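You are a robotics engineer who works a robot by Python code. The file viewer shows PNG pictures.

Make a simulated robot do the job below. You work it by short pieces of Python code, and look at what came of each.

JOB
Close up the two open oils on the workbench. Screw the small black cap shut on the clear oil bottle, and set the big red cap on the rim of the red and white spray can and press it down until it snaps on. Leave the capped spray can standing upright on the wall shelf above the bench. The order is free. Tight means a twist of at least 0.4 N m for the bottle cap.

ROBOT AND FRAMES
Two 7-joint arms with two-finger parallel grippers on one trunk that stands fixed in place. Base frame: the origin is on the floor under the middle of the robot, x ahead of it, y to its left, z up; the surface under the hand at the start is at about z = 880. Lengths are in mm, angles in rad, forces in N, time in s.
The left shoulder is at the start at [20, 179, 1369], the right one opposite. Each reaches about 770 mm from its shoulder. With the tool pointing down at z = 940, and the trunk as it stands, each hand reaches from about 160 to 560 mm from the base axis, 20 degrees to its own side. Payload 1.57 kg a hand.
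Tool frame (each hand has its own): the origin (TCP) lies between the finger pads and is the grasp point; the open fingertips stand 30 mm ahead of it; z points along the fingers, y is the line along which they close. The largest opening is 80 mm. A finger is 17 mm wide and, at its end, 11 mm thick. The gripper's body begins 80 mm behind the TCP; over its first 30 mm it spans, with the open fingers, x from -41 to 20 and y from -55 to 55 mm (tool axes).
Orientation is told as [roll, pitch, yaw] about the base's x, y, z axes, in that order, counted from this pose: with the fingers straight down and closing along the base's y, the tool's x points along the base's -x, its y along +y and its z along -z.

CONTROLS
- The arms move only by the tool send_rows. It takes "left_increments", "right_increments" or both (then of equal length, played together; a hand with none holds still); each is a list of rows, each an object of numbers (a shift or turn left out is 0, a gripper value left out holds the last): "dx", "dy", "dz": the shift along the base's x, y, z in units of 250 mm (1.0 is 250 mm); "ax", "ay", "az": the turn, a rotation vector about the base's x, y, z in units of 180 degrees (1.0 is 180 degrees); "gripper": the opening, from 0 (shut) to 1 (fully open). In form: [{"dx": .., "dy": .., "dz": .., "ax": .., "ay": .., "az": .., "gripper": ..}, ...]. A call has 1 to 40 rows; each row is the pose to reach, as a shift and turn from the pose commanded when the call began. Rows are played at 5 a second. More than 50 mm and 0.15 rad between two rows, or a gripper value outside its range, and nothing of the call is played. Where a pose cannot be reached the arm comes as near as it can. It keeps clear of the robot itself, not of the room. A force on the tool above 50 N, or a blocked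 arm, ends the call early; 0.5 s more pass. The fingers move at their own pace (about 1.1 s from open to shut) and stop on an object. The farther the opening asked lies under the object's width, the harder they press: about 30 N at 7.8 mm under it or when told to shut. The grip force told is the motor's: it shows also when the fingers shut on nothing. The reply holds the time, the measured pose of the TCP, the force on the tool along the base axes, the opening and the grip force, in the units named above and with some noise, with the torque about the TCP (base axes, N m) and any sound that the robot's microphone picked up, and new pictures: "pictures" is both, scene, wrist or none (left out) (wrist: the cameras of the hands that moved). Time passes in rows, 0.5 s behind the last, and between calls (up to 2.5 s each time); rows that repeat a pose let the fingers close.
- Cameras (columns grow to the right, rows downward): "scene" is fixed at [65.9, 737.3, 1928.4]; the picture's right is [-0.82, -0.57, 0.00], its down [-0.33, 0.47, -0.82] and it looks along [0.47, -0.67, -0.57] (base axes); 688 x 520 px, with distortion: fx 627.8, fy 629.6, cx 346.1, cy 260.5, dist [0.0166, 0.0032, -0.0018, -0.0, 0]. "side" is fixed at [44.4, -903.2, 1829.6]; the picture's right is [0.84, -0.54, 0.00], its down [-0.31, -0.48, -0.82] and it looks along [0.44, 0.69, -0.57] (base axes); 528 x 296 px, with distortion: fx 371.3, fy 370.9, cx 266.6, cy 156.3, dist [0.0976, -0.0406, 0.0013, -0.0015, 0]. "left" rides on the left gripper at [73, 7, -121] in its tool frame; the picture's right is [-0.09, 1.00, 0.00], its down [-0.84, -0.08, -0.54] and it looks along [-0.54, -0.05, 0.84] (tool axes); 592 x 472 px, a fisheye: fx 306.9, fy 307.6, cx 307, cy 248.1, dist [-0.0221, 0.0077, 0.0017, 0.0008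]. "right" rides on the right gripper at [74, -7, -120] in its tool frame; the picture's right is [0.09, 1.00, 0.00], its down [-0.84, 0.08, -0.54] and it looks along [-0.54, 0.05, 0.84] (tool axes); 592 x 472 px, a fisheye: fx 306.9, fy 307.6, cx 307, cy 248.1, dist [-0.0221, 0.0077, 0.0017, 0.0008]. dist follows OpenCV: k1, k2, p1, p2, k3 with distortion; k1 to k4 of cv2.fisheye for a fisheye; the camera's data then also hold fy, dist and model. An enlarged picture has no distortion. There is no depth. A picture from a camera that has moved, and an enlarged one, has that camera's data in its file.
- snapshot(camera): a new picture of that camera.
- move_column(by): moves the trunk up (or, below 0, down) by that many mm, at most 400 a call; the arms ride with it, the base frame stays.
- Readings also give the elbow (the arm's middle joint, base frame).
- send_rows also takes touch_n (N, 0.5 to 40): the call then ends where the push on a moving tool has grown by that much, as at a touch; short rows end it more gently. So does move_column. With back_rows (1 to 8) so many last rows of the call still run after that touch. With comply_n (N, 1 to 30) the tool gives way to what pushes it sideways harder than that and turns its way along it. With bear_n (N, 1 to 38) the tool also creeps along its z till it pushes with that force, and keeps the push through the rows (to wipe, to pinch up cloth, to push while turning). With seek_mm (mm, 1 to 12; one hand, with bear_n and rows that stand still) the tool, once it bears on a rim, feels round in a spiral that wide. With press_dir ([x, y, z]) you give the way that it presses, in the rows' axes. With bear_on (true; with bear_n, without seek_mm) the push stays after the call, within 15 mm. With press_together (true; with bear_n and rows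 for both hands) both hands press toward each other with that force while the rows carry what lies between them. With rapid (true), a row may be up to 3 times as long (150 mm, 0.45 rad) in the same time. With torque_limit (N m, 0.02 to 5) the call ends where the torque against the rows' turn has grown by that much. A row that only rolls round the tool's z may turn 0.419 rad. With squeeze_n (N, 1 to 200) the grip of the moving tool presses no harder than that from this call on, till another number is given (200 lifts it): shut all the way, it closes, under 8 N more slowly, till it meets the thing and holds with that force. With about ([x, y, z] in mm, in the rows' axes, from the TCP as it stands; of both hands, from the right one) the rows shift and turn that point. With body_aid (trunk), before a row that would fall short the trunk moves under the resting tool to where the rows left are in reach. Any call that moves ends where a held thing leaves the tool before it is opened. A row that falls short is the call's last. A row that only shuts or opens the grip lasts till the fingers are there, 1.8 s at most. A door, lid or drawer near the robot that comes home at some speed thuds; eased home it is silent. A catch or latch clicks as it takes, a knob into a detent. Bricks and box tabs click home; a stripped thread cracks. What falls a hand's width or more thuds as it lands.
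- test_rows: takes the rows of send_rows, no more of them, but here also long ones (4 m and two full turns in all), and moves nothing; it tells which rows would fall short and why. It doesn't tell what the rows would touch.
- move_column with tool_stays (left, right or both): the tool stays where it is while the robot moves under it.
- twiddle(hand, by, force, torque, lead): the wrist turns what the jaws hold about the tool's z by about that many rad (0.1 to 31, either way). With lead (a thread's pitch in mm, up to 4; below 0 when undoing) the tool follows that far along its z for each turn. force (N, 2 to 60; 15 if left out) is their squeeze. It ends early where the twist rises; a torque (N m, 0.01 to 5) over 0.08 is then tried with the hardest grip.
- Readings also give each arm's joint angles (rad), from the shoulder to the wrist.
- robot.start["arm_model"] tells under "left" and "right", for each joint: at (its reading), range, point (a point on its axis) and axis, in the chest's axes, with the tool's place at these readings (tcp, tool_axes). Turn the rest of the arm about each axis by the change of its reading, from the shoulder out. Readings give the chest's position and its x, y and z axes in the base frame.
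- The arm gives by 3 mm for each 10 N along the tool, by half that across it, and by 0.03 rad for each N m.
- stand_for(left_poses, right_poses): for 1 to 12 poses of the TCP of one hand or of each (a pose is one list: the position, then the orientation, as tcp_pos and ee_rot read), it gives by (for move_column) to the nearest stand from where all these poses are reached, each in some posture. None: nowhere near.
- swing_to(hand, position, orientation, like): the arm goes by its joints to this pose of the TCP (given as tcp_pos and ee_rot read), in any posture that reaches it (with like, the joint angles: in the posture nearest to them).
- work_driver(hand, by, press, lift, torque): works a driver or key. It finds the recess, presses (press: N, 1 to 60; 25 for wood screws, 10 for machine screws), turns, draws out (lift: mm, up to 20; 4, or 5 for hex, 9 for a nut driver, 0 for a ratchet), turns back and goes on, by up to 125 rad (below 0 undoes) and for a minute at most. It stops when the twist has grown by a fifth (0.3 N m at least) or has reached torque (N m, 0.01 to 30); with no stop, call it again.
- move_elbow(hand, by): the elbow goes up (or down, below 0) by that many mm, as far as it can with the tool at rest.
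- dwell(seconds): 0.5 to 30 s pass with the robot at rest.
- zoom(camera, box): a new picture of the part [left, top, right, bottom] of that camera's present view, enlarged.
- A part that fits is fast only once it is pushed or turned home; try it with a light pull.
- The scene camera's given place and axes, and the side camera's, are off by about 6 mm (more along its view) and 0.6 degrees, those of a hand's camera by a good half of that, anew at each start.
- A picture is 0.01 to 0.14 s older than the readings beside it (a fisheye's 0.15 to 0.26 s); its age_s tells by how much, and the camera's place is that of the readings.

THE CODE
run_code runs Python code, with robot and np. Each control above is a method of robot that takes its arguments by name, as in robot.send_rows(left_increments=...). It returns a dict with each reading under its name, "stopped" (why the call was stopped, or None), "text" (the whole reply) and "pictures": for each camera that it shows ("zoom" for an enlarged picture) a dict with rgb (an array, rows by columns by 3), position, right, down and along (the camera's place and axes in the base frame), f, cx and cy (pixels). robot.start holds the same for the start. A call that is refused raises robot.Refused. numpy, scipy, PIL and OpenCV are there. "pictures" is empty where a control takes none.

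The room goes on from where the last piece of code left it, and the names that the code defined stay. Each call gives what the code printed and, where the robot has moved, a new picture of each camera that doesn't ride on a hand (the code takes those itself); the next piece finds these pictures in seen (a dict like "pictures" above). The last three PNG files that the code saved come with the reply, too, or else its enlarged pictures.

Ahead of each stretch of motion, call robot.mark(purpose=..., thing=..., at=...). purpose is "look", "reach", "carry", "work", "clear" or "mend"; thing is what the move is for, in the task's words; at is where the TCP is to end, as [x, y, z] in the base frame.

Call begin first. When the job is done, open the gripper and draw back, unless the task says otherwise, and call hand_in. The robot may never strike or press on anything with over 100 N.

Request:
begin()

```text
The code runs in /workdir/runs/start0.
time: 0.0
left_tcp_pos: [339.5, -7.3, 1548.3]
left_ee_rot: [-0.002, -0.003, 0.0]
left_wrist_force: [-0.3, -0.4, 0.1]
left_ft_torque: [0.02, 0.0, 0.02]
left_finger_gap: 79.9
left_grasp_force: 0.0
left_joint angles: [2.656, -0.017, -2.084, 0.819, 2.684, -2.011, 0.799]
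left_elbow: [167.4, 148.7, 1618.9]
right_tcp_pos: [361.3, -379.2, 1420.1]
right_ee_rot: [0.0, 0.001, 0.0]
right_wrist_force: [0.4, -0.5, -0.8]
right_ft_torque: [0.01, 0.0, -0.03]
right_finger_gap: 80.2
right_grasp_force: 0.0
right_joint angles: [-0.321, 2.257, 0.552, 1.342, 2.185, -1.822, 0.152]
right_elbow: [103.5, -393.8, 1546.3]
trunk travel left (down, up): [-422.0, 148.0]
chest position: [0.1, 0.5, 1370.0]
chest axes: [[1.0, 0.0004, 0.0], [-0.0004, 1.0, 0.0], [0.0, 0.0, 1.0]]
at 0 s; pictures: scene, side
```

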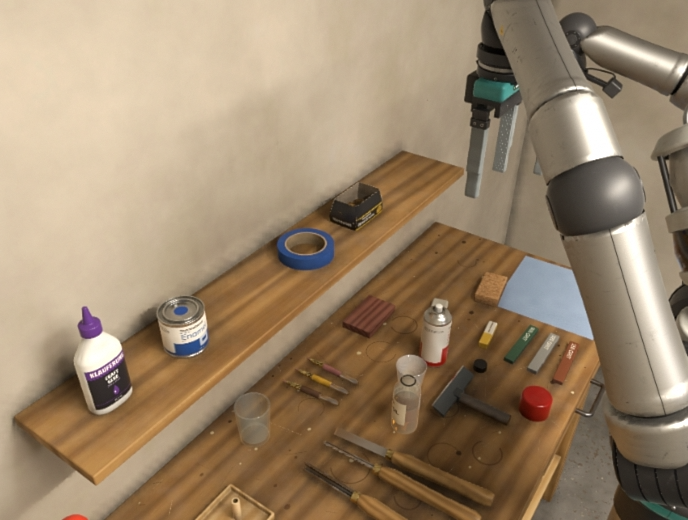

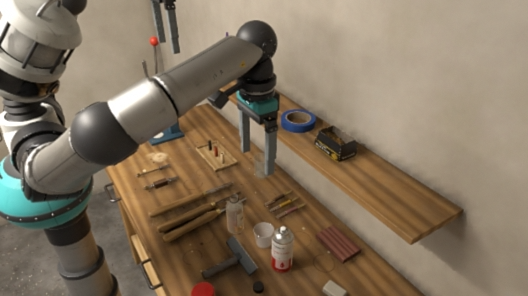

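```python
import json
from PIL import Image
print({k:(v if k not in('pictures','text') else None) for k,v in robot.start.items()})
P0=robot.start['pictures']
for k,v in P0.items(): print(k,{a:(b if a!='rgb' else b.shape) for a,b in v.items()})
z=robot.zoom(camera='scene',box=[370,280,580,450])
zs=z['pictures']['zoom']; print({a:(b if a!='rgb' else b.shape) for a,b in zs.items()})
Image.fromarray(zs['rgb']).save('a.png')
l=robot.snapshot(camera='left')['pictures']['left']
r=robot.snapshot(camera='right')['pictures']['right']
print({a:(b if a!='rgb' else b.shape) for a,b in l.items()})
print({a:(b if a!='rgb' else b.shape) for a,b in r.items()})
Image.fromarray(l['rgb']).save('l.png');Image.fromarray(r['rgb']).save('r.png')
```

```text
{'stopped': None, 'text': None, 'time': 0.0, 'left_tcp_pos': [339.5, -7.3, 1548.3], 'left_ee_rot': [-0.002, -0.003, 0.0], 'left_wrist_force': [-0.3, -0.4, 0.1], 'left_ft_torque': [0.02, 0.0, 0.02], 'left_finger_gap': 79.9, 'left_grasp_force': 0.0, 'left_joint angles': [2.656, -0.017, -2.084, 0.819, 2.684, -2.011, 0.799], 'left_elbow': [167.4, 148.7, 1618.9], 'right_tcp_pos': [361.3, -379.2, 1420.1], 'right_ee_rot': [0.0, 0.001, 0.0], 'right_wrist_force': [0.4, -0.5, -0.8], 'right_ft_torque': [0.01, 0.0, -0.03], 'right_finger_gap': 80.2, 'right_grasp_force': 0.0, 'right_joint angles': [-0.321, 2.257, 0.552, 1.342, 2.185, -1.822, 0.152], 'right_elbow': [103.5, -393.8, 1546.3], 'trunk travel left (down, up)': [-422.0, 148.0], 'chest position': [0.1, 0.5, 1370.0], 'chest axes': [[1.0, 0.0004, 0.0], [-0.0004, 1.0, 0.0], [0.0, 0.0, 1.0]], 'pictures': None, 'arm_model': {'left': {'at': [2.65622, -0.01728, -2.0841, 0.81891, 2.68467, -2.0101, 0.80006], 'range': [[-1.15192, 2.96706], [-0.40143, 2.56563], [-2.56563, 2.56563], [0.03491, 2.51327], [-2.86234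, 2.86234], [-2.00713, 2.00713], [-3.00197, 3.00197]], 'point': [[20.0, 113.2, 0.0], [20.0, 179.2, 0.0], [60.7, 177.7, 77.3], [167.9, 149.6, 250.7], [223.6, 110.3, 310.4], [338.8, -8.1, 388.4], [338.9, -8.2, 333.4]], 'axis': [[0.0, -1.0, 0.0], [-0.8845, 0.0, 0.4665], [-0.4664, 0.0172, -0.8844], [0.7745, 0.4909, -0.3989], [-0.6307, 0.648, -0.4271], [-0.7166, -0.6975, 0.0], [-0.0014, 0.0014, 1.0]], 'slides': [False, False, False, False, False, False, False], 'tcp': [339.1, -8.4, 178.4], 'tool_axes': [[-1.0, -0.0011, -0.0014], [-0.0011, 1.0, -0.0014], [0.0014, -0.0014, -1.0]]}, 'right': {'at': [-0.32149, 2.25619, 0.55083, 1.34129, 2.18533, -1.82195, 0.15254], 'range': [[-1.15192, 2.96706], [-0.40143, 2.56563], [-2.56563, 2.56563], [0.03491, 2.51327], [-2.86234, 2.86234], [-2.00713, 2.00713], [-3.00197, 3.00197]], 'point': [[20.0, -113.2, 0.0], [20.0, -179.2, 0.0], [37.5, -246.9, 52.5], [104.8, -395.3, 178.1], [186.6, -406.1, 215.3], [361.6, -379.4, 260.8], [361.6, -379.4, 205.8]], 'axis': [[0.0, -1.0, 0.0], [-0.9487, 0.0, 0.316], [0.2, -0.7742, 0.6005], [-0.2881, 0.5393, 0.7913], [0.9574, 0.1465, 0.2487], [0.1512, -0.9885, 0.0003], [0.0003, -0.0002, -1.0]], 'slides': [False, False, False, False, False, False, False], 'tcp': [361.7, -379.4, 50.8], 'tool_axes': [[-1.0, 0.0008, -0.0003], [0.0008, 1.0, -0.0002], [0.0003, -0.0002, -1.0]]}}}
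scene {'position': array([  65.9,  737.3, 1928.4]), 'right': array([-0.8206, -0.5715,  0.    ]), 'down': array([-0.3267,  0.4691, -0.8205]), 'along': array([ 0.4689, -0.6733, -0.5717]), 'f': 627.8, 'cx': 346.1, 'cy': 260.5, 'fy': 629.6, 'dist': array([ 0.0166,  0.0032, -0.0018, -0.    ,  0.    ]), 'model': 'radial', 'age_s': 0.091, 'rgb': (520, 688, 3)}
right {'position': array([ 288.9, -385.4, 1539.9]), 'right': array([-9.150e-02,  9.958e-01,  3.000e-04]), 'down': array([0.8376, 0.0769, 0.5409]), 'along': array([ 0.5387,  0.0497, -0.841 ]), 'f': 306.9, 'cx': 307.0, 'cy': 248.1, 'fy': 307.6, 'dist': array([-0.0221,  0.0077,  0.0017,  0.0008]), 'model': 'fisheye', 'age_s': 0.169, 'rgb': (472, 592, 3)}
left {'position': array([ 2.6640e+02, -9.0000e-01,  1.6681e+03]), 'right': array([ 0.0916,  0.9958, -0.0011]), 'down': array([ 0.8367, -0.0764,  0.5424]), 'along': array([ 0.5399, -0.0506, -0.8402]), 'f': 306.9, 'cx': 307.0, 'cy': 248.1, 'fy': 307.6, 'dist': array([-0.0221,  0.0077,  0.0017,  0.0008]), 'model': 'fisheye', 'age_s': 0.201, 'rgb': (472, 592, 3)}
side {'position': array([  44.4, -903.2, 1829.6]), 'right': array([ 0.8416, -0.5402,  0.    ]), 'down': array([-0.3095, -0.4822, -0.8196]), 'along': array([ 0.4427,  0.6897, -0.573 ]), 'f': 371.3, 'cx': 266.6, 'cy': 156.3, 'fy': 370.9, 'dist': array([ 0.0976, -0.0406,  0.0013, -0.0015,  0.    ]), 'model': 'radial', 'age_s': 0.068, 'rgb': (296, 528, 3)}
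{'position': array([  65.9,  737.3, 1928.4]), 'right': array([-0.8206, -0.5715,  0.    ]), 'down': array([-0.3267,  0.4691, -0.8205]), 'along': array([ 0.4689, -0.6733, -0.5717]), 'f': 1910.6, 'cx': -47.6, 'cy': -59.2, 'age_s': 0.091, 'rgb': (516, 688, 3)}
{'position': array([ 2.6640e+02, -9.0000e-01,  1.6681e+03]), 'right': array([ 0.0916,  0.9958, -0.0011]), 'down': array([ 0.8367, -0.0764,  0.5424]), 'along': array([ 0.5399, -0.0506, -0.8402]), 'f': 306.9, 'cx': 307.0, 'cy': 248.1, 'fy': 307.6, 'dist': array([-0.0221,  0.0077,  0.0017,  0.0008]), 'model': 'fisheye', 'age_s': 0.201, 'rgb': (472, 592, 3)}
{'position': array([ 288.9, -385.4, 1539.9]), 'right': array([-9.150e-02,  9.958e-01,  3.000e-04]), 'down': array([0.8376, 0.0769, 0.5409]), 'along': array([ 0.5387,  0.0497, -0.841 ]), 'f': 306.9, 'cx': 307.0, 'cy': 248.1, 'fy': 307.6, 'dist': array([-0.0221,  0.0077,  0.0017,  0.0008]), 'model': 'fisheye', 'age_s': 0.169, 'rgb': (472, 592, 3)}
at 0 s; pictures: a.png, l.png, r.png
```

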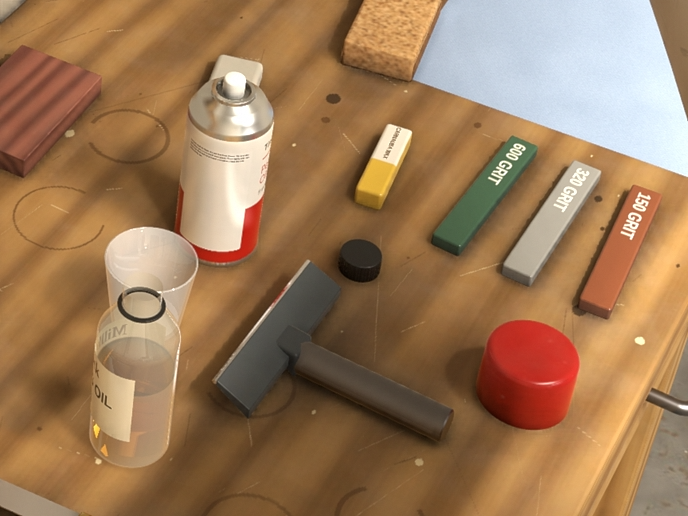

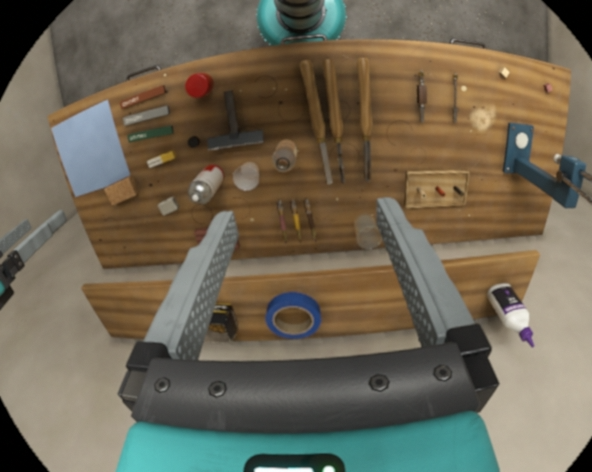

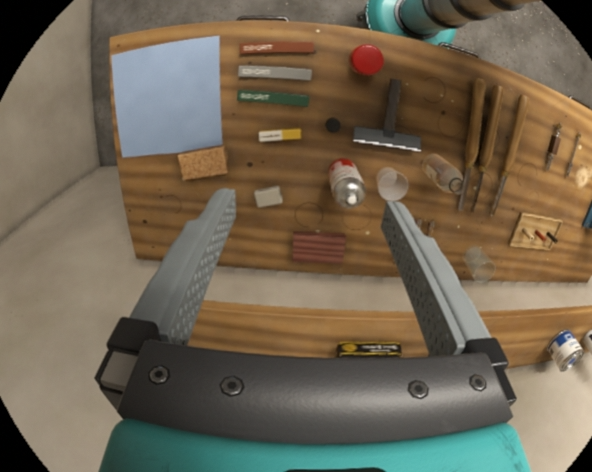

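```python
import cv2
from scipy.spatial.transform import Rotation as Rot
from scipy.optimize import least_squares
def ray(c,u,v):
    fy=c.get('fy',c['f'])
    K=np.array([[c['f'],0,c['cx']],[0,fy,c['cy']],[0,0,1.]])
    p=np.array([[[u,v]]],float)
    if c.get('model')=='fisheye': x,y=cv2.fisheye.undistortPoints(p,K,np.array(c['dist'],float))[0,0]
    elif 'dist' in c: x,y=cv2.undistortPoints(p,K,np.array(c['dist'],float))[0,0]
    else: x,y=(u-c['cx'])/c['f'],(v-c['cy'])/fy
    d=x*np.array(c['right'])+y*np.array(c['down'])+np.array(c['along'])
    return np.array(c['position'],float),d/np.linalg.norm(d)
def proj(c,P):
    P=np.atleast_2d(np.array(P,float))-c['position']
    Q=np.stack([P@c['right'],P@c['down'],P@c['along']],1)
    fy=c.get('fy',c['f'])
    K=np.array([[c['f'],0,c['cx']],[0,fy,c['cy']],[0,0,1.]])
    if c.get('model')=='fisheye': o=cv2.fisheye.projectPoints(Q[None],np.zeros(3),np.zeros(3),K,np.array(c['dist'],float))[0][0]
    else: o=cv2.projectPoints(Q,np.zeros(3),np.zeros(3),K,np.array(c.get('dist',np.zeros(5)),float))[0][:,0]
    return o
def onz(c,u,v,z):
    o,d=ray(c,u,v); return o+d*(z-o[2])/d[2]
def tri(*obs):
    A=np.zeros((3,3));b=np.zeros(3);rs=[]
    for c,u,v in obs:
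        o,d=ray(c,u,v);M=np.eye(3)-np.outer(d,d);A+=M;b+=M@o;rs.append((o,M))
    p=np.linalg.solve(A,b)
    return p.round(1),[round(float(np.linalg.norm(M@(p-o))),1) for o,M in rs]
def zm(cam,box,name=None):
    c=robot.zoom(camera=cam,box=box)['pictures']['zoom']
    if name: Image.fromarray(c['rgb']).save(name)
    return c
zl=zm('left',[170,60,320,215],'zl.png')
zr=zm('right',[310,40,480,215],'zr.png')
zsd=zm('side',[180,185,320,296],'zs.png')
for c in (zl,zr,zsd): print(c['rgb'].shape,c['f'])
```

```text
(592, 592, 3) 888.1
(592, 592, 3) 703.3
(296, 528, 3) 1006.0
at 0 s; pictures: zl.png, zr.png, zs.png
```

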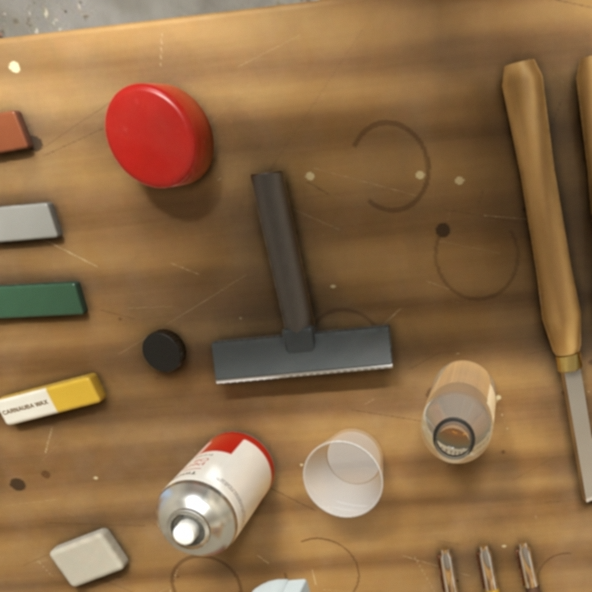

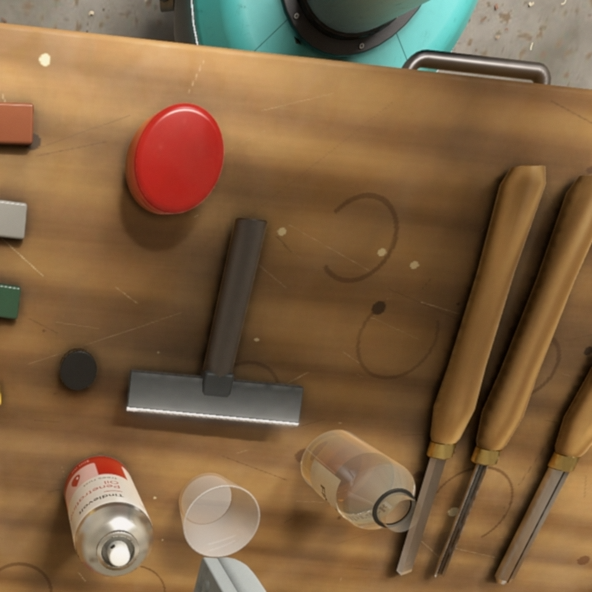

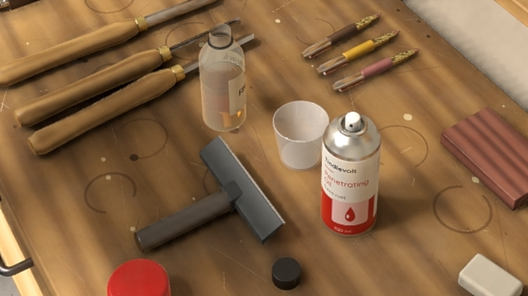

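```python
print('red top',tri((zs,529,355),(zl,152,135),(zr,180,158)))
print('black top',tri((zs,360,255),(zl,162,351),(zr,78,370),(zsd,286,268)))
print('nozzle',tri((zs,235,78),(zl,186,532),(zr,119,553),(zsd,353,117)))
print('bottle ring',tri((zs,141,304),(zl,453,436),(zr,394,509),(zsd,220,39)))
print('dots',tri((zs,419,462),(zl,310,176),(zr,282,232)), tri((zs,639,341),(zl,14,67),(zr,45,60)), tri((zl,443,230),(zr,379,307),(zsd,133,157)),tri((zl,459,181),(zr,415,265),(zsd,77,159)),tri((zl,420,175),(zr,381,252),(zsd,100,178)))
zb=zm('scene',[380,350,440,440],'a.png')
zc=zm('scene',[405,290,470,375],'b.png')
zd=zm('side',[215,188,255,238],'c.png')
```

```text
red top (array([ 255.4, -267.7,  920. ]), [13.5, 1.6, 12.0])
black top (array([ 402.5, -316.6,  892.1]), [15.2, 2.6, 7.9, 9.4])
nozzle (array([ 508. , -281.9, 1036.4]), [14.6, 0.9, 8.3, 7.0])
bottle ring (array([ 460.9,  -69.4, 1011.5]), [14.6, 4.0, 7.1, 8.3])
dots (array([ 291.2, -169.2,  878.7]), [11.7, 1.4, 11.0]) (array([ 204. , -369.1,  879.2]), [11.8, 1.1, 10.8]) (array([327.9, -73. , 882.2]), [8.7, 3.5, 6.3]) (array([285.8, -53.4, 889.6]), [18.4, 9.9, 26.7]) (array([286.2, -84.5, 882.2]), [11.5, 3.6, 12.5])
at 0 s; pictures: a.png, b.png, c.png
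```

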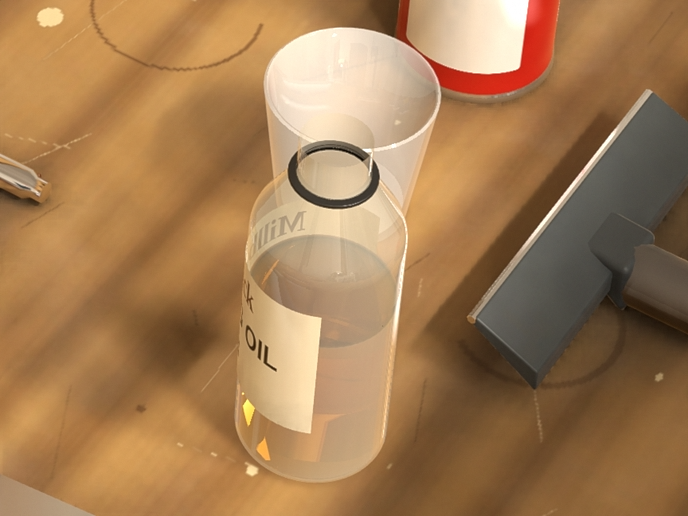

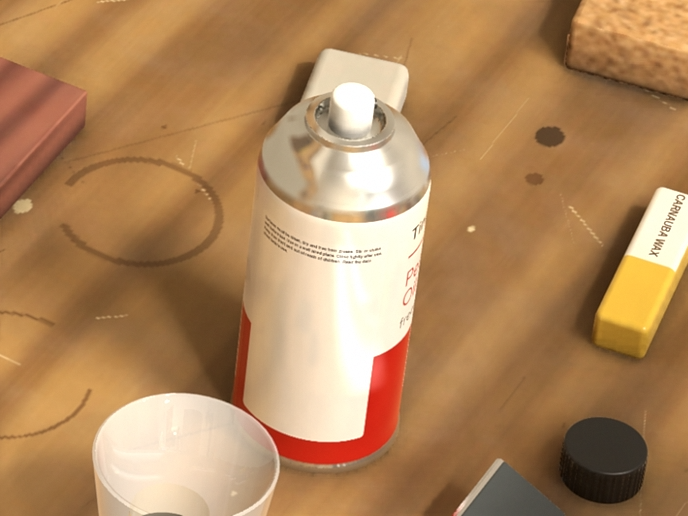

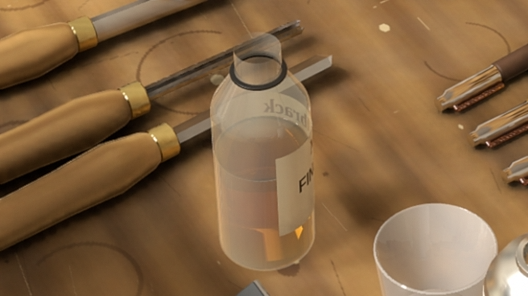

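```python
import time
base0={'scene':P0['scene'],'side':P0['side'],'left':l,'right':r}
def look(cam,P,half,name=None,cur=None):
    c=cur if cur is not None else (base0[cam] if cam in('scene','side') else robot.snapshot(camera=cam)['pictures'][cam])
    P=np.array(P,float)
    u,v=proj(c,P)[0]
    h=half*c['f']/np.linalg.norm(P-c['position'])
    H,W=c['rgb'].shape[:2]
    box=[max(0,u-h),max(0,v-h),min(W,u+h),min(H,v+h)]
    return zm(cam,[int(round(b)) for b in box],name)
def ortho(c,x0,x1,y0,y1,z=880,s=0.5):
    xs=np.arange(x1,x0,-s);ys=np.arange(y1,y0,-s)
    Y,X=np.meshgrid(ys,xs)
    Pp=np.stack([X.ravel(),Y.ravel(),np.full(X.size,z)],1)-c['position']
    d=Pp@c['along']
    u=(c['f']*(Pp@c['right'])/d+c['cx']).reshape(X.shape).astype(np.float32)
    v=(c['f']*(Pp@c['down'])/d+c['cy']).reshape(X.shape).astype(np.float32)
    return cv2.remap(c['rgb'],u,v,cv2.INTER_LINEAR)
t=time.time()
ims=[]
for cam in base0:
    c=look(cam,[400,-200,880],300,cur=base0[cam])
    ims.append(ortho(c,170,750,-520,120,s=1))
print(time.time()-t)
Image.fromarray(np.vstack([np.hstack(ims[:2]),np.hstack(ims[2:])])).save('a.png')
```

```text
5.693574905395508
at 0 s; pictures: a.png
```

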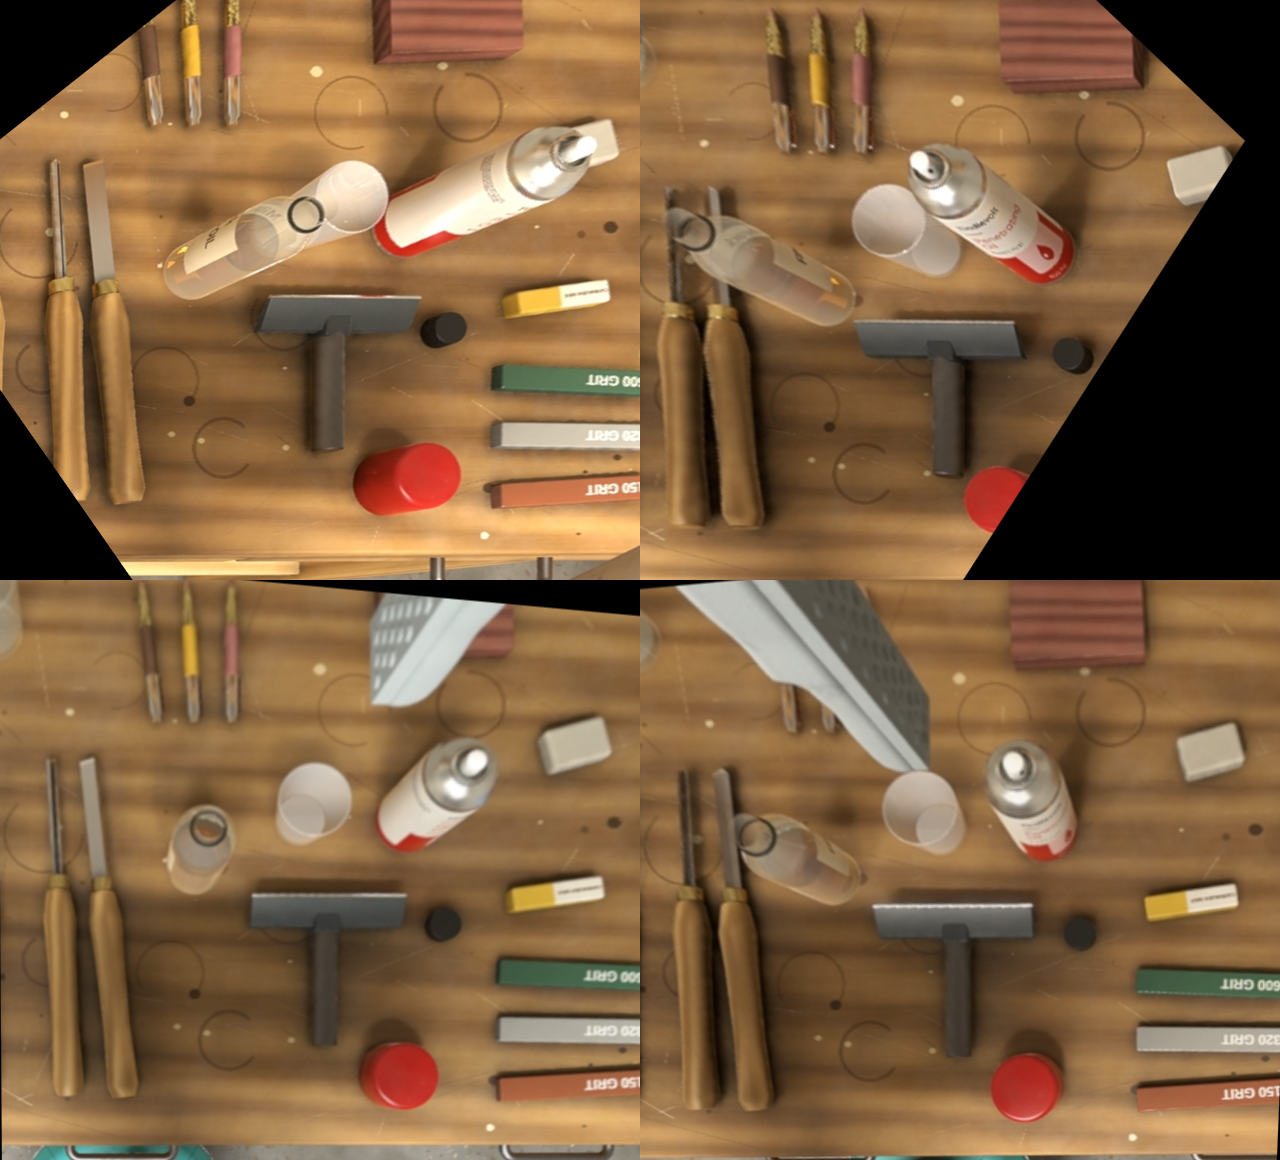

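```python
from scipy import ndimage as ndi
LM={'A':(661,-200,1,5.5),'B':(618,50,1,4.5),'C':(336,-75,-1,5.5),'D':(304,-57,1,3.5),'E':(291,-87,1,3.5),'F':(291,-171,1,3.5),'G':(203,-370,1,4),'H':(508,-494,-1,6.5),'I':(500,-466,-1,4),'J':(376,-154,1,2),'K':(492,-412,1,2)}
off0={'scene':(15,4),'side':(-12,4),'left':(0,0),'right':(-9,-2)}
def blob(c,x,y,sg,rad,z=880,R=24,s=0.25,search=9):
    im=ortho(c,x-R,x+R,y-R,y+R,z,s)
    g=im.astype(float)[...,1]
    dg=sg*(ndi.gaussian_filter(g,rad*0.55/s)-ndi.gaussian_filter(g,rad*1.3/s))
    n=g.shape[0];yy,xx=np.mgrid[:n,:g.shape[1]]
    m=np.hypot(yy-n/2,xx-n/2)<search/s
    i,j=np.unravel_index(np.argmax(np.where(m,dg,-1e9)),g.shape)
    sc=dg[i,j]
    rr=np.hypot(yy-i,xx-j)*s
    bg=np.median(g[(rr>rad*1.4)&(rr<rad*2)]);fg=np.median(g[rr<rad*0.5])
    w=np.clip(((g-bg)/(fg-bg+1e-9)-0.3)/0.4,0,1)*(rr<rad*1.4)
    if w.sum()>0: i,j=(w*yy).sum()/w.sum(),(w*xx).sum()/w.sum()
    p=np.array([x+R-i*s,y+R-j*s,z])
    im=im.copy();cv2.circle(im,(int(round(j)),int(round(i))),2,(255,0,0),-1)
    return p,sc,im
OBS=[] # (cam, name, camdict(base pose), dir in world as given)
rows=[]
tmp={}
for cam,c0 in base0.items():
    row=[]
    for k,(x,y,sg,rad) in LM.items():
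        x+=off0[cam][0];y+=off0[cam][1]
        u,v=proj(c0,[x,y,880])[0];H,W=c0['rgb'].shape[:2]
        if not(5<u<W-5 and 5<v<H-5): row.append(np.zeros((96,96,3),np.uint8));continue
        c=look(cam,[x,y,880],60,cur=c0)
        p,sc,im=blob(c,x,y,sg,rad)
        tmp[cam,k]=p
        print(cam,k,p.round(1),round(sc,1))
        row.append(cv2.resize(im,(96,96),interpolation=cv2.INTER_AREA))
    rows.append(np.hstack(row))
Image.fromarray(np.vstack(rows)).save('a.png')
```

```text
scene A [ 678.2 -195.8  880. ] 43.7
scene B [635.1  56.2 880. ] 44.4
scene C [348.9 -68.6 880. ] 18.9
scene D [315.8 -51.  880. ] 29.0
scene E [309.3 -80.8 880. ] 35.0
scene F [ 302.3 -165.4  880. ] 30.4
scene G [ 214.4 -363.9  880. ] 47.0
scene H [ 522.4 -490.   880. ] 29.4
scene I [ 515.3 -460.5  880. ] 16.5
scene J [ 395.1 -156.8  880. ] 1.9
scene K [ 510.7 -403.   880. ] 2.1
side A [ 649.6 -197.9  880. ] 38.0
side B [607.   55.6 880. ] 38.5
side C [323.4 -69.7 880. ] 17.1
side D [290.4 -51.9 880. ] 25.1
side E [283.9 -82.  880. ] 30.5
side F [ 277.  -167.3  880. ] 27.6
side J [ 367.7 -154.   880. ] 1.0
left A [ 661.4 -199.1  880. ] 36.2
left B [618.7  51.  880. ] 36.9
left C [336.8 -73.9 880. ] 14.8
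left D [304.1 -56.5 880. ] 25.3
left E [297.6 -86.1 880. ] 29.6
left F [ 290.6 -170.5  880. ] 24.7
left G [ 203.1 -369.5  880. ] 52.3
left H [ 508.2 -493.3  880. ] 24.8
left I [ 501.2 -464.   880. ] 13.1
left J [ 374.7 -145.1  880. ] 1.0
left K [ 496.6 -407.   880. ] 1.6
right A [ 652.3 -198.3  880. ] 34.5
right B [607.2  51.6 880. ] 33.6
right C [325.6 -74.6 880. ] 14.9
right D [292.7 -57.2 880. ] 25.0
right E [286.5 -86.9 880. ] 28.7
right F [ 279.9 -171.5  880. ] 25.2
right G [ 193.2 -371.9  880. ] 45.9
right H [ 501.1 -494.7  880. ] 25.7
right I [ 493.8 -465.3  880. ] 12.9
right J [ 371.7 -162.4  880. ] 1.3
right K [ 488.8 -408.1  880. ] 1.8
at 0 s; pictures: a.png
```

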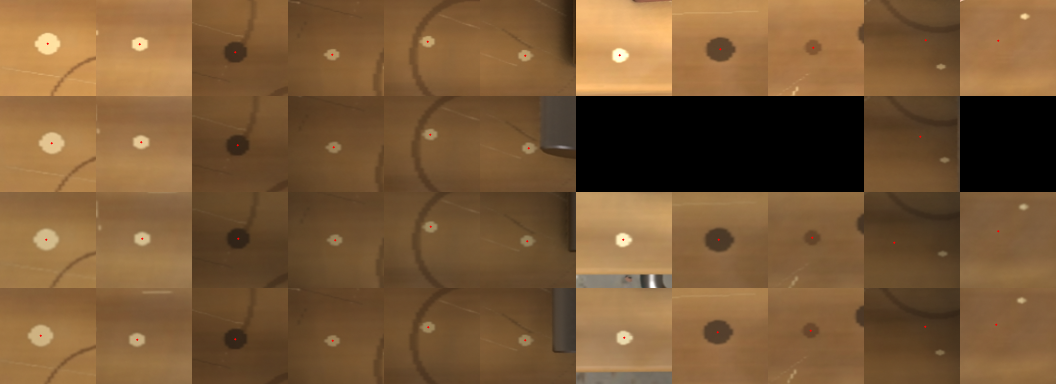

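```python
for k in 'JK': LM.pop(k,None)
VIEWS=[] # dict(cam, c, obs={name:dir})
for cam,c0 in base0.items():
    o={}
    for k in LM:
        if (cam,k) in tmp:
            d=tmp[cam,k]-c0['position'];o[k]=d/np.linalg.norm(d)
    VIEWS.append(dict(cam=cam,c=c0,obs=o))
def Rb(c):
    M=np.stack([c['right'],c['down'],c['along']],1);U,_,Vt=np.linalg.svd(M);return U@Vt
CAMS=['scene','side','left','right']
CAL={};LMP={}
def BA(zprior=(880,3),verbose=True):
    global ZB
    names=list(LM)
    nv=len(VIEWS)
    def res(x):
        cal=x[:24].reshape(4,6);zb=x[24];lm=x[25:25+2*len(names)].reshape(-1,2);pv=x[25+2*len(names):].reshape(nv,6)
        r=[]
        for i,cam in enumerate(CAMS):
            sp,sr=(np.array([4,4,7]),np.radians(0.45)) if i<2 else (np.array([2.,2,3]),np.radians(0.25))
            r+=list(cal[i,:3]/sp)+list(cal[i,3:]/sr)
        r.append((zb-zprior[0])/zprior[1])
        for vi,V in enumerate(VIEWS):
            i=CAMS.index(V['cam']);R=Rb(V['c'])
            r+=list(pv[vi,:3]/(0.3 if i>1 else 0.01))+list(pv[vi,3:]/(0.0012 if i>1 else 1e-5))
            o=V['c']['position']+R@(cal[i,:3]+pv[vi,:3]);dR=Rot.from_rotvec(R@(cal[i,3:]+pv[vi,3:]))
            for k,d in V['obs'].items():
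                P=np.r_[lm[names.index(k)],zb]-o;n=np.linalg.norm(P)
                r+=list((P/n-dR.apply(d))*n/0.25)
        return np.array(r)
    x0=np.r_[np.zeros(24),880,np.array([LM[k][:2] for k in names],float).ravel(),np.zeros(6*nv)]
    s=least_squares(res,x0,x_scale='jac')
    cov=np.linalg.inv(s.jac.T@s.jac);sd=np.sqrt(np.diag(cov))
    for i,cam in enumerate(CAMS):
        CAL[cam]=s.x[6*i:6*i+6]
        if verbose: print(cam,CAL[cam][:3].round(1),np.degrees(CAL[cam][3:]).round(2),'sd',sd[6*i:6*i+3].round(1),np.degrees(sd[6*i+3:6*i+6]).round(2))
    ZB=s.x[24]
    for j,k in enumerate(names): LMP[k]=np.r_[s.x[25+2*j:27+2*j],ZB]
    for vi,V in enumerate(VIEWS): V['pv']=s.x[25+2*len(names)+6*vi:][:6]
    if verbose: print('zb',ZB.round(1),sd[24].round(1),'lm sd',sd[25:27].round(1),'cost',s.cost.round(1),len(s.fun));print({k:v[:2].round(1).tolist() for k,v in LMP.items()})
BA()
def fix(cam,c,cb=None,pv=0):
    cb=cb if cb is not None else c
    R=Rb(cb);x=CAL[cam]+pv;dR=Rot.from_rotvec(R@x[3:])
    o=dict(c);o['position']=np.array(c['position'])+R@x[:3]
    for a in('right','down','along'): o[a]=dR.apply(c[a])
    return o
F=lambda cam,c: fix(cam,c,base0[cam],VIEWS[list(base0).index(cam)]['pv'])
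a,b,c_,d=F('scene',zs),F('left',zl),F('right',zr),F('side',zsd)
print('red top',tri((a,529,355),(b,152,135),(c_,180,158)))
print('black top',tri((a,360,255),(b,162,351),(c_,78,370),(d,286,268)))
print('nozzle',tri((a,235,78),(b,186,532),(c_,119,553),(d,353,117)))
print('bottle ring',tri((a,141,304),(b,453,436),(c_,394,509),(d,220,39)))
for i in range(3):
    q=robot.snapshot(camera='left');print(q['pictures']['left']['position'],q['pictures']['left']['along'],q.get('left_tcp_pos'),q.get('left_ee_rot'))
```

```text
scene [2.3 6.  3.1] [ 0.01  0.45 -0.4 ] sd [2.6 2.  3.8] [0.06 0.11 0.09]
side [-0.1 -1.6  6.7] [ 0.01  0.4  -0.36] sd [2.9 2.4 3.3] [0.1  0.13 0.11]
left [ 0.2 -0.7 -5.1] [-0.06  0.05  0.03] sd [1.6 1.6 1.9] [0.12 0.13 0.12]
right [-1.4  1.8  2.8] [-0.32 -0.04  0.41] sd [1.6 1.6 1.8] [0.12 0.13 0.13]
zb 879.8 2.3 lm sd [2.3 2. ] cost 9.8 148
{'A': [661.4, -198.8], 'B': [618.4, 52.7], 'C': [334.8, -73.0], 'D': [301.9, -55.5], 'E': [295.4, -85.3], 'F': [288.4, -170.1], 'G': [200.5, -369.8], 'H': [507.1, -494.5], 'I': [500.1, -465.0]}
red top (array([ 252.5, -268.4,  920.5]), [2.1, 0.8, 1.3])
black top (array([ 402.5, -318.6,  894.2]), [0.6, 0.7, 1.0, 1.0])
nozzle (array([ 507.4, -284.7, 1038.3]), [1.6, 1.9, 2.0, 1.4])
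bottle ring (array([ 461.5,  -72.2, 1012. ]), [0.6, 1.5, 0.5, 0.5])
[ 2.6640e+02 -9.0000e-01  1.6681e+03] [ 0.5399 -0.0506 -0.8402] None None
[ 2.6640e+02 -9.0000e-01  1.6681e+03] [ 0.5399 -0.0506 -0.8402] None None
[ 2.6640e+02 -9.0000e-01  1.6681e+03] [ 0.5399 -0.0506 -0.8402] None None
at 0 s; pictures: none, as the robot has not moved
```

```python
OB={'bottle':([461.5,-72.2,955],95),'can':([507,-284,960],100),'red':([252.5,-268.4,900],50),'black':([402.5,-318.6,888],35)}
Z={}
for k,(P,h) in OB.items():
    for cam in base0:
        u,v=proj(base0[cam],P)[0]
        try: Z[k,cam]=F(cam,look(cam,np.array(P)+np.r_[off0[cam],0],h,cur=base0[cam]))
        except Exception as e: print(k,cam,e)
def circ(x,y,z,r,n=72):
    t=np.linspace(0,2*np.pi,n,endpoint=False);return np.stack([x+r*np.cos(t),y+r*np.sin(t),np.full(n,z)],1)
def overlay(c,pts,sc=1.5,col=(0,255,0),crop=None):
    im=cv2.resize(c['rgb'],None,fx=sc,fy=sc,interpolation=cv2.INTER_CUBIC)
    allp=[]
    for P in pts:
        for u,v in proj(c,P):
            p=((u+.5)*sc-.5,(v+.5)*sc-.5);allp.append(p)
            cv2.circle(im,(int(p[0]*16),int(p[1]*16)),12,col,-1,cv2.LINE_AA,4)
    if crop is not None:
        a=np.array(allp);lo=np.maximum(a.min(0)-crop,0).astype(int);hi=(a.max(0)+crop).astype(int)
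        im=im[lo[1]:hi[1],lo[0]:hi[0]]
    return im
def hcat(ims,name):
    H=max(i.shape[0] for i in ims)
    Image.fromarray(np.hstack([np.pad(i,((0,H-i.shape[0]),(0,4),(0,0))) for i in ims])).save(name)
hcat([overlay(Z['bottle',cam],[circ(461.5,-72.2,z,r,36) for z,r in[(880,26),(990,26),(1012,14.5),(1025,12)]],sc=(2.5 if cam=='side' else 1.5),crop=25) for cam in base0],'a.png')
hcat([overlay(Z['can',cam],[circ(507,-284,z,r,36) for z,r in[(880,29),(1005,29),(1024,13),(1038,6)]],sc=(2.5 if cam=='side' else 1.5),crop=25) for cam in base0],'b.png')
hcat([overlay(Z['red',cam],[circ(252.5,-268.4,z,r,36) for z,r in[(880,31),(920,31)]],sc=1,crop=25) for cam in ['scene','left','right']]+[overlay(Z['black',cam],[circ(402.5,-318.6,z,r,36) for z,r in[(880,15),(894,15)]],sc=1,crop=25) for cam in base0],'c.png')
```

```text
at 0 s; pictures: a.png, b.png, c.png
```

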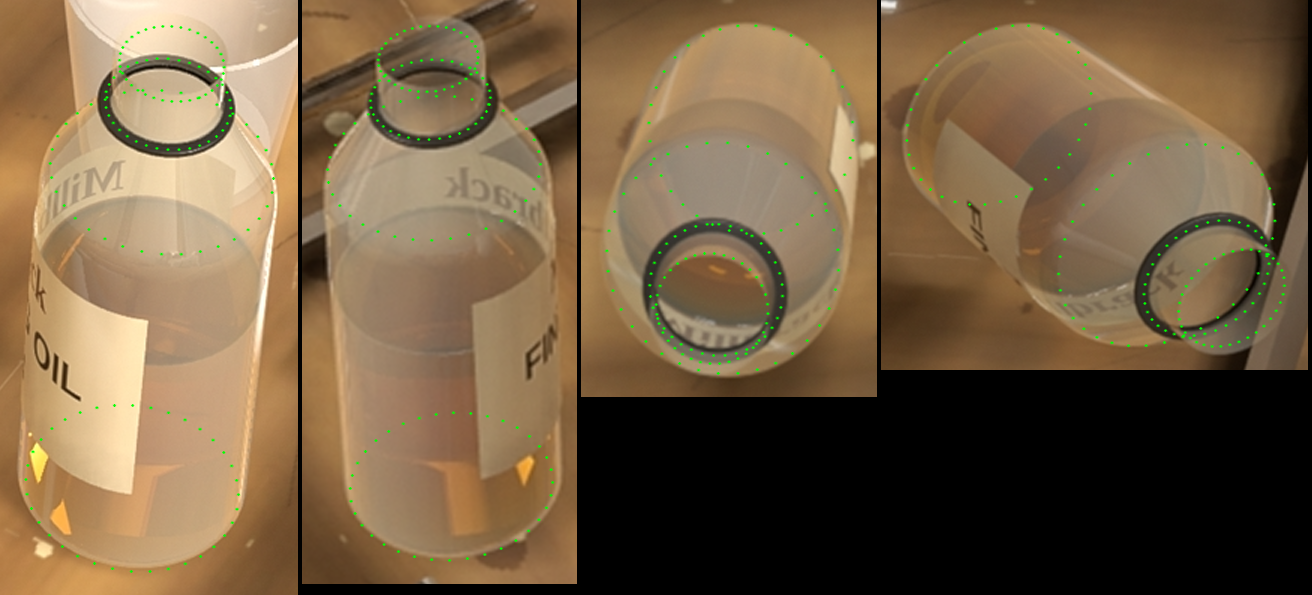

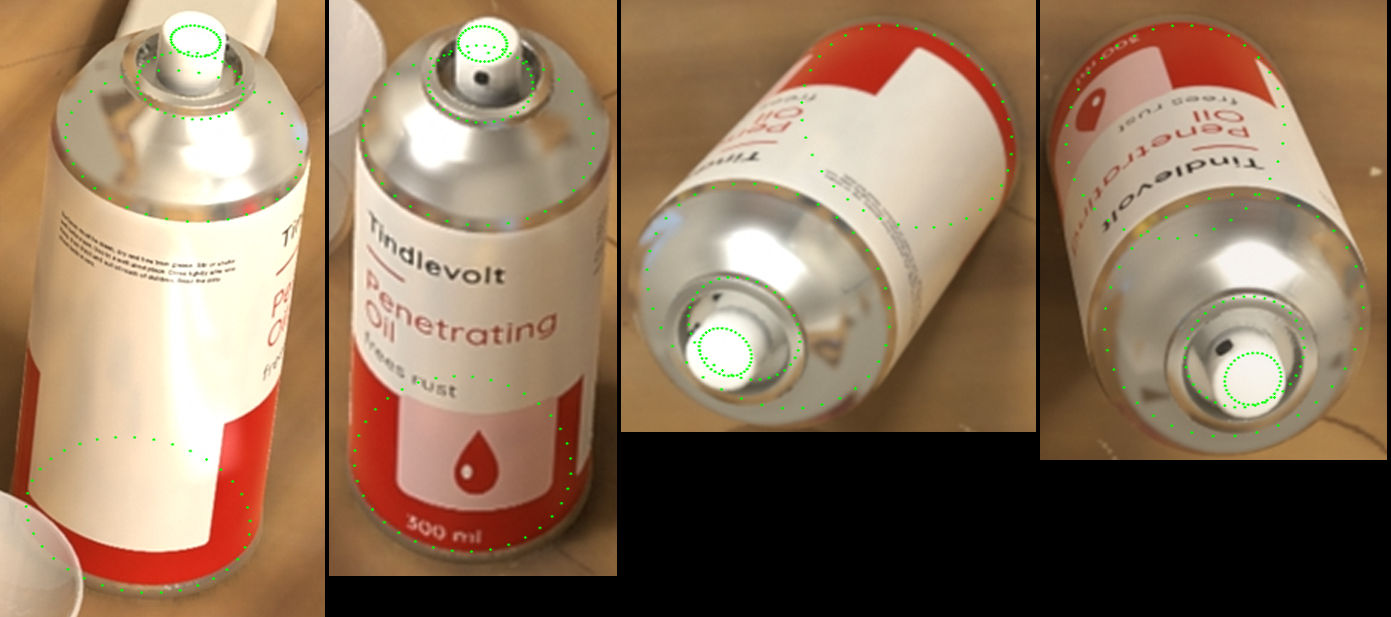

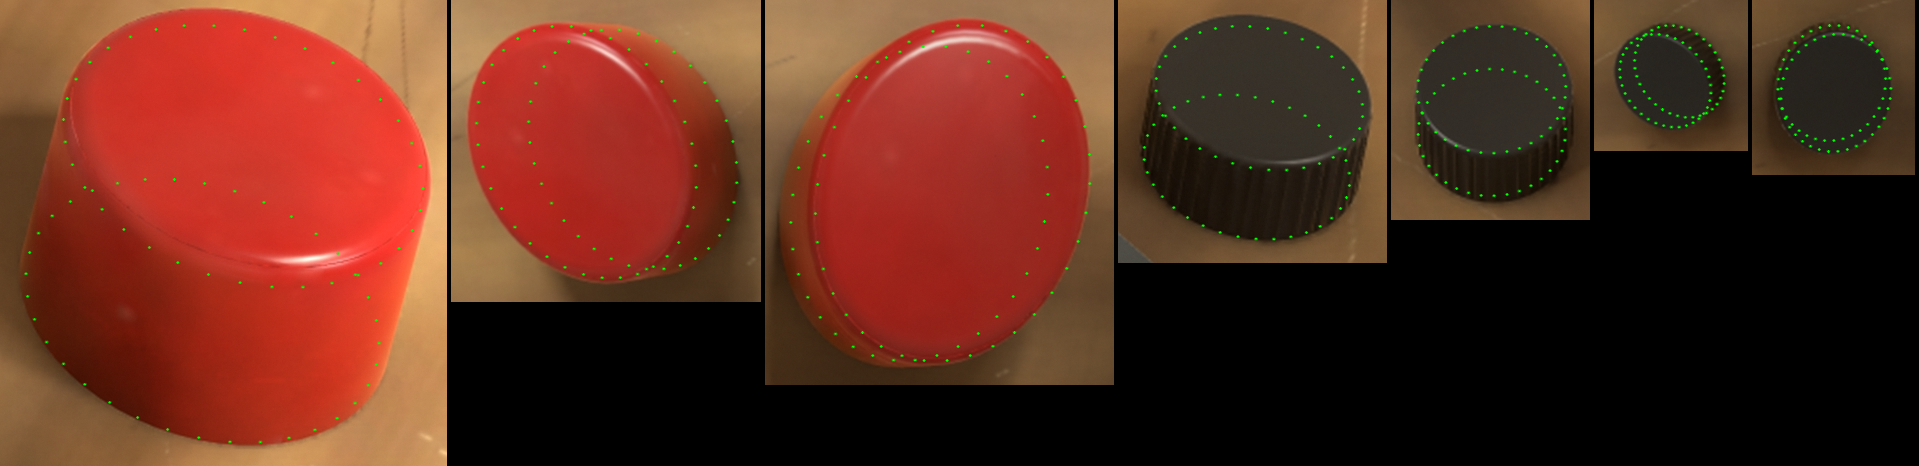

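```python
B={cam:F(cam,base0[cam]) for cam in base0}
print('shelf front right',tri((B['scene'],464,169),(B['side'],412,240),(B['left'],82,285)))
print('shelf back right',tri((B['scene'],404,151),(B['side'],463,209),(B['left'],110,336)))
print('shelf front left',tri((B['scene'],96,477),(B['left'],539,251)))
print('tape top',tri((B['scene'],305,242),(B['side'],298,117),(B['left'],293,320)))
print('cup top',tri((a,152,262),(b,343,478),(c_,222,521),(d,300,120)))
s1=F('scene',zm('scene',[150,130,480,400]))
s2=F('side',zm('side',[230,70,480,260]))
zsh=tri((B['scene'],464,169),(B['side'],412,240),(B['left'],82,285))[0][2]
Image.fromarray(np.vstack([ortho(s1,520,850,-650,350,z=zsh,s=1),ortho(s2,520,850,-650,350,z=zsh,s=1)])).save('a.png')
Image.fromarray(s1['rgb']).save('b.png');Image.fromarray(s2['rgb']).save('c.png')
```

```text
shelf front right (array([ 620.5, -596.3, 1214.2]), [2.6, 2.1, 4.6])
shelf back right (array([ 794.4, -596.9, 1219.4]), [1.5, 2.2, 1.3])
shelf front left (array([ 616.4,  496.3, 1215.1]), [2.6, 2.6])
tape top (array([ 709.3,  -69. , 1245.2]), [2.5, 0.3, 2.6])
cup top (array([ 509.1, -178.4,  939.3]), [0.9, 0.6, 0.3, 0.9])
at 0 s; pictures: a.png, b.png, c.png
```

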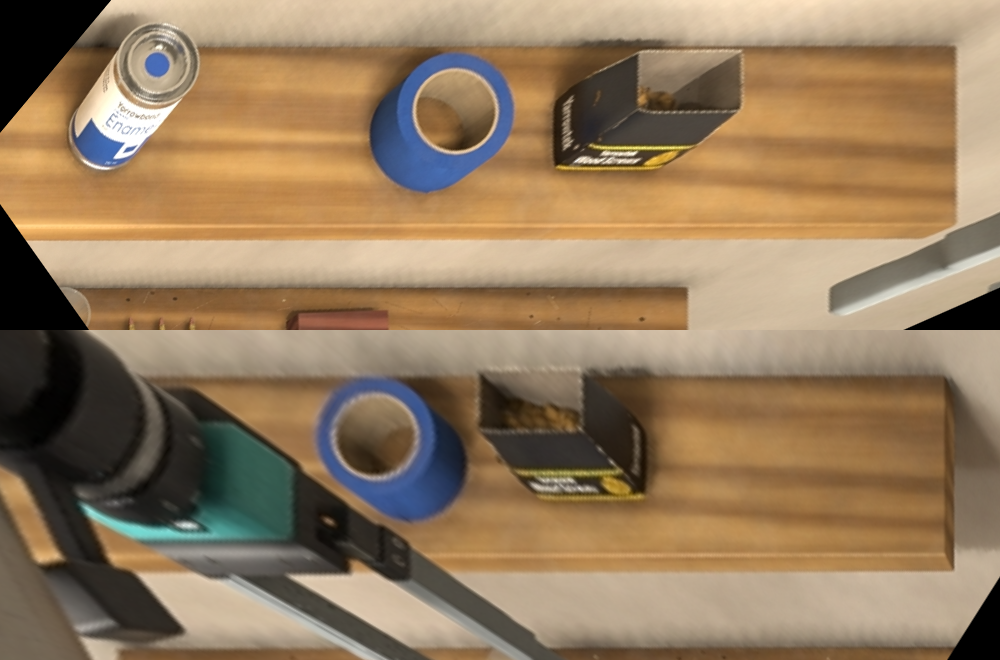

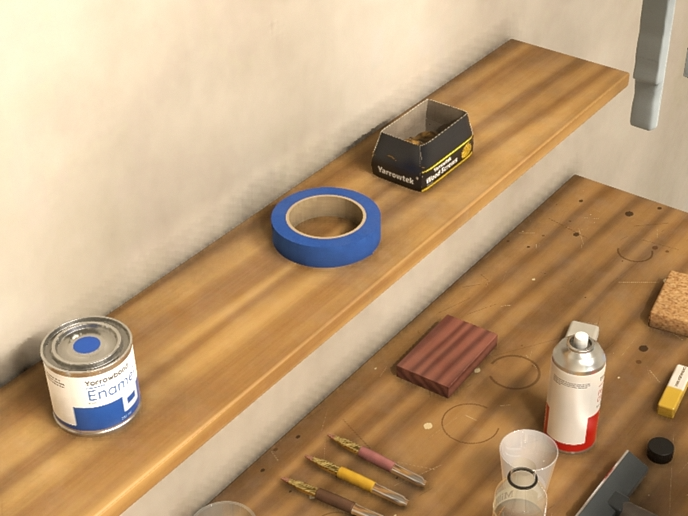

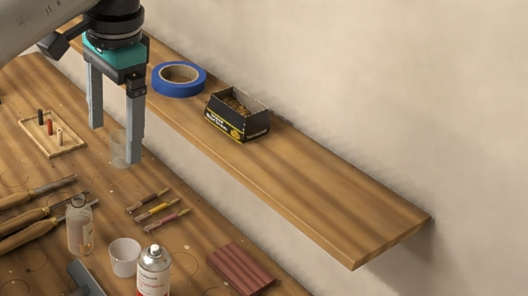

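```python
R0=np.diag([-1.,1,-1])
S=dict(robot.start)
def Rrpy(e): return Rot.from_euler('xyz',e)
def ori(head_deg,tilt_deg): # tool heading (yaw) and tilt below the horizontal (90 = straight down)
    return Rot.from_euler('z',head_deg,degrees=True)*Rot.from_euler('y',-(90-tilt_deg),degrees=True)
def toolM(R): return R.as_matrix()@R0
CMD={h:[np.array(S[h+'_tcp_pos'],float),Rrpy(S[h+'_ee_rot']),1.0] for h in('left','right')}
from scipy.interpolate import PchipInterpolator, BSpline
def plan(h,pts,R1=None,g=None,n=None,vmax=42,wmax=0.13,rspan=(0,1),gspan=(0,1)):
    """smooth path: Bezier-like spline through control points pts (last = goal)"""
    p0,Ra,g0=CMD[h]
    C=np.vstack([p0]+[np.array(p,float) for p in pts]);k=min(2,len(C)-1)
    kn=np.r_[np.zeros(k),np.linspace(0,1,len(C)-k+1),np.ones(k)]
    D=BSpline(kn,C,k)(np.linspace(0,1,600));sl=np.r_[0,np.cumsum(np.linalg.norm(np.diff(D,axis=0),axis=1))]
    rv=((R1 if R1 is not None else Ra)*Ra.inv()).as_rotvec() if not isinstance(R1,np.ndarray) else R1
    def prof(t,a=0.22):
        t=np.clip(t,0,1);v=1/(1-a)
        return np.where(t<a,v*t*t/(2*a),np.where(t>1-a,1-v*(1-t)**2/(2*a),v*(t-a/2)))
    if n is None: n=int(max(3,np.ceil(1.29*sl[-1]/vmax),np.ceil(1.29*np.linalg.norm(rv)/wmax/(rspan[1]-rspan[0]))))
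    t=np.arange(1,n+1)/n
    Pp=np.stack([np.interp(prof(t)*sl[-1],sl,D[:,i]) for i in range(3)],1)
    fr=prof((t-rspan[0])/(rspan[1]-rspan[0]))
    rows=[]
    for i in range(n):
        d=(Pp[i]-p0)/250;a=rv*fr[i]/np.pi
        r=dict(dx=d[0],dy=d[1],dz=d[2],ax=a[0],ay=a[1],az=a[2])
        if g is not None and t[i]>=gspan[0]: r['gripper']=g
        rows.append({k:float(v) for k,v in r.items()})
    return rows,[C[-1],Rot.from_rotvec(rv)*Ra,g if g is not None else g0]
def show(o,hs=('left','right')):
    S.update({k:v for k,v in o.items() if k!='pictures'})
    print(o['text'])
BOT=np.array([461.5,-72.2]);BLK=np.array([402.5,-318.8]);RED=np.array([252.5,-268.6]);CAN=np.array([507.3,-284.3])
RL=ori(-55,38);zL=toolM(RL)[:,2];print(zL,RL.as_euler('xyz'))
GL=np.r_[BOT,948]
preL=GL-zL*110
rowsL,endL=plan('left',[[330,60,1250],preL-zL*40,preL],RL)
rowsR,endR=plan('right',[np.r_[BLK,1100],np.r_[BLK,985]],ori(0,90),g=0.65,n=len(rowsL))
print(len(rowsL),preL)
t=robot.test_rows(left_increments=rowsL,right_increments=rowsR);print(t)
print(robot.stand_for(left_poses=[list(GL)+list(RL.as_euler('xyz'))],right_poses=[[*BLK,913,0,0,0],[*BOT,1045,0,0,0],[*RED,920,0,0,0],[*CAN,1040,0,0,0],[*CAN,955,*ori(0,32).as_euler('xyz')],[690,-410,1300,*ori(-15,32).as_euler('xyz')]])['text'])
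```

```text
[ 0.4519844  -0.64550062 -0.61566148] [ 0.         -0.90757121 -0.95993109]
18 [ 411.78171602   -1.19493183 1015.72276229]
{'stopped': None, 'text': 'right hand would fall short: row 17, 18 (row 17: joint 1, 2 at its end (1 is at the shoulder); short by 13.0 mm and 0.0 rad; another posture of the arm reaches the last pose; with body_aid the robot looks for a place from which the rows are in reach)', 'right hand would fall short': 'row 17, 18 (row 17: joint 1, 2 at its end (1 is at the shoulder); short by 13.0 mm and 0.0 rad; another posture of the arm reaches the last pose; with body_aid the robot looks for a place from which the rows are in reach)', 'pictures': {}}
by: 0.0
at 0 s; pictures: scene, side
```

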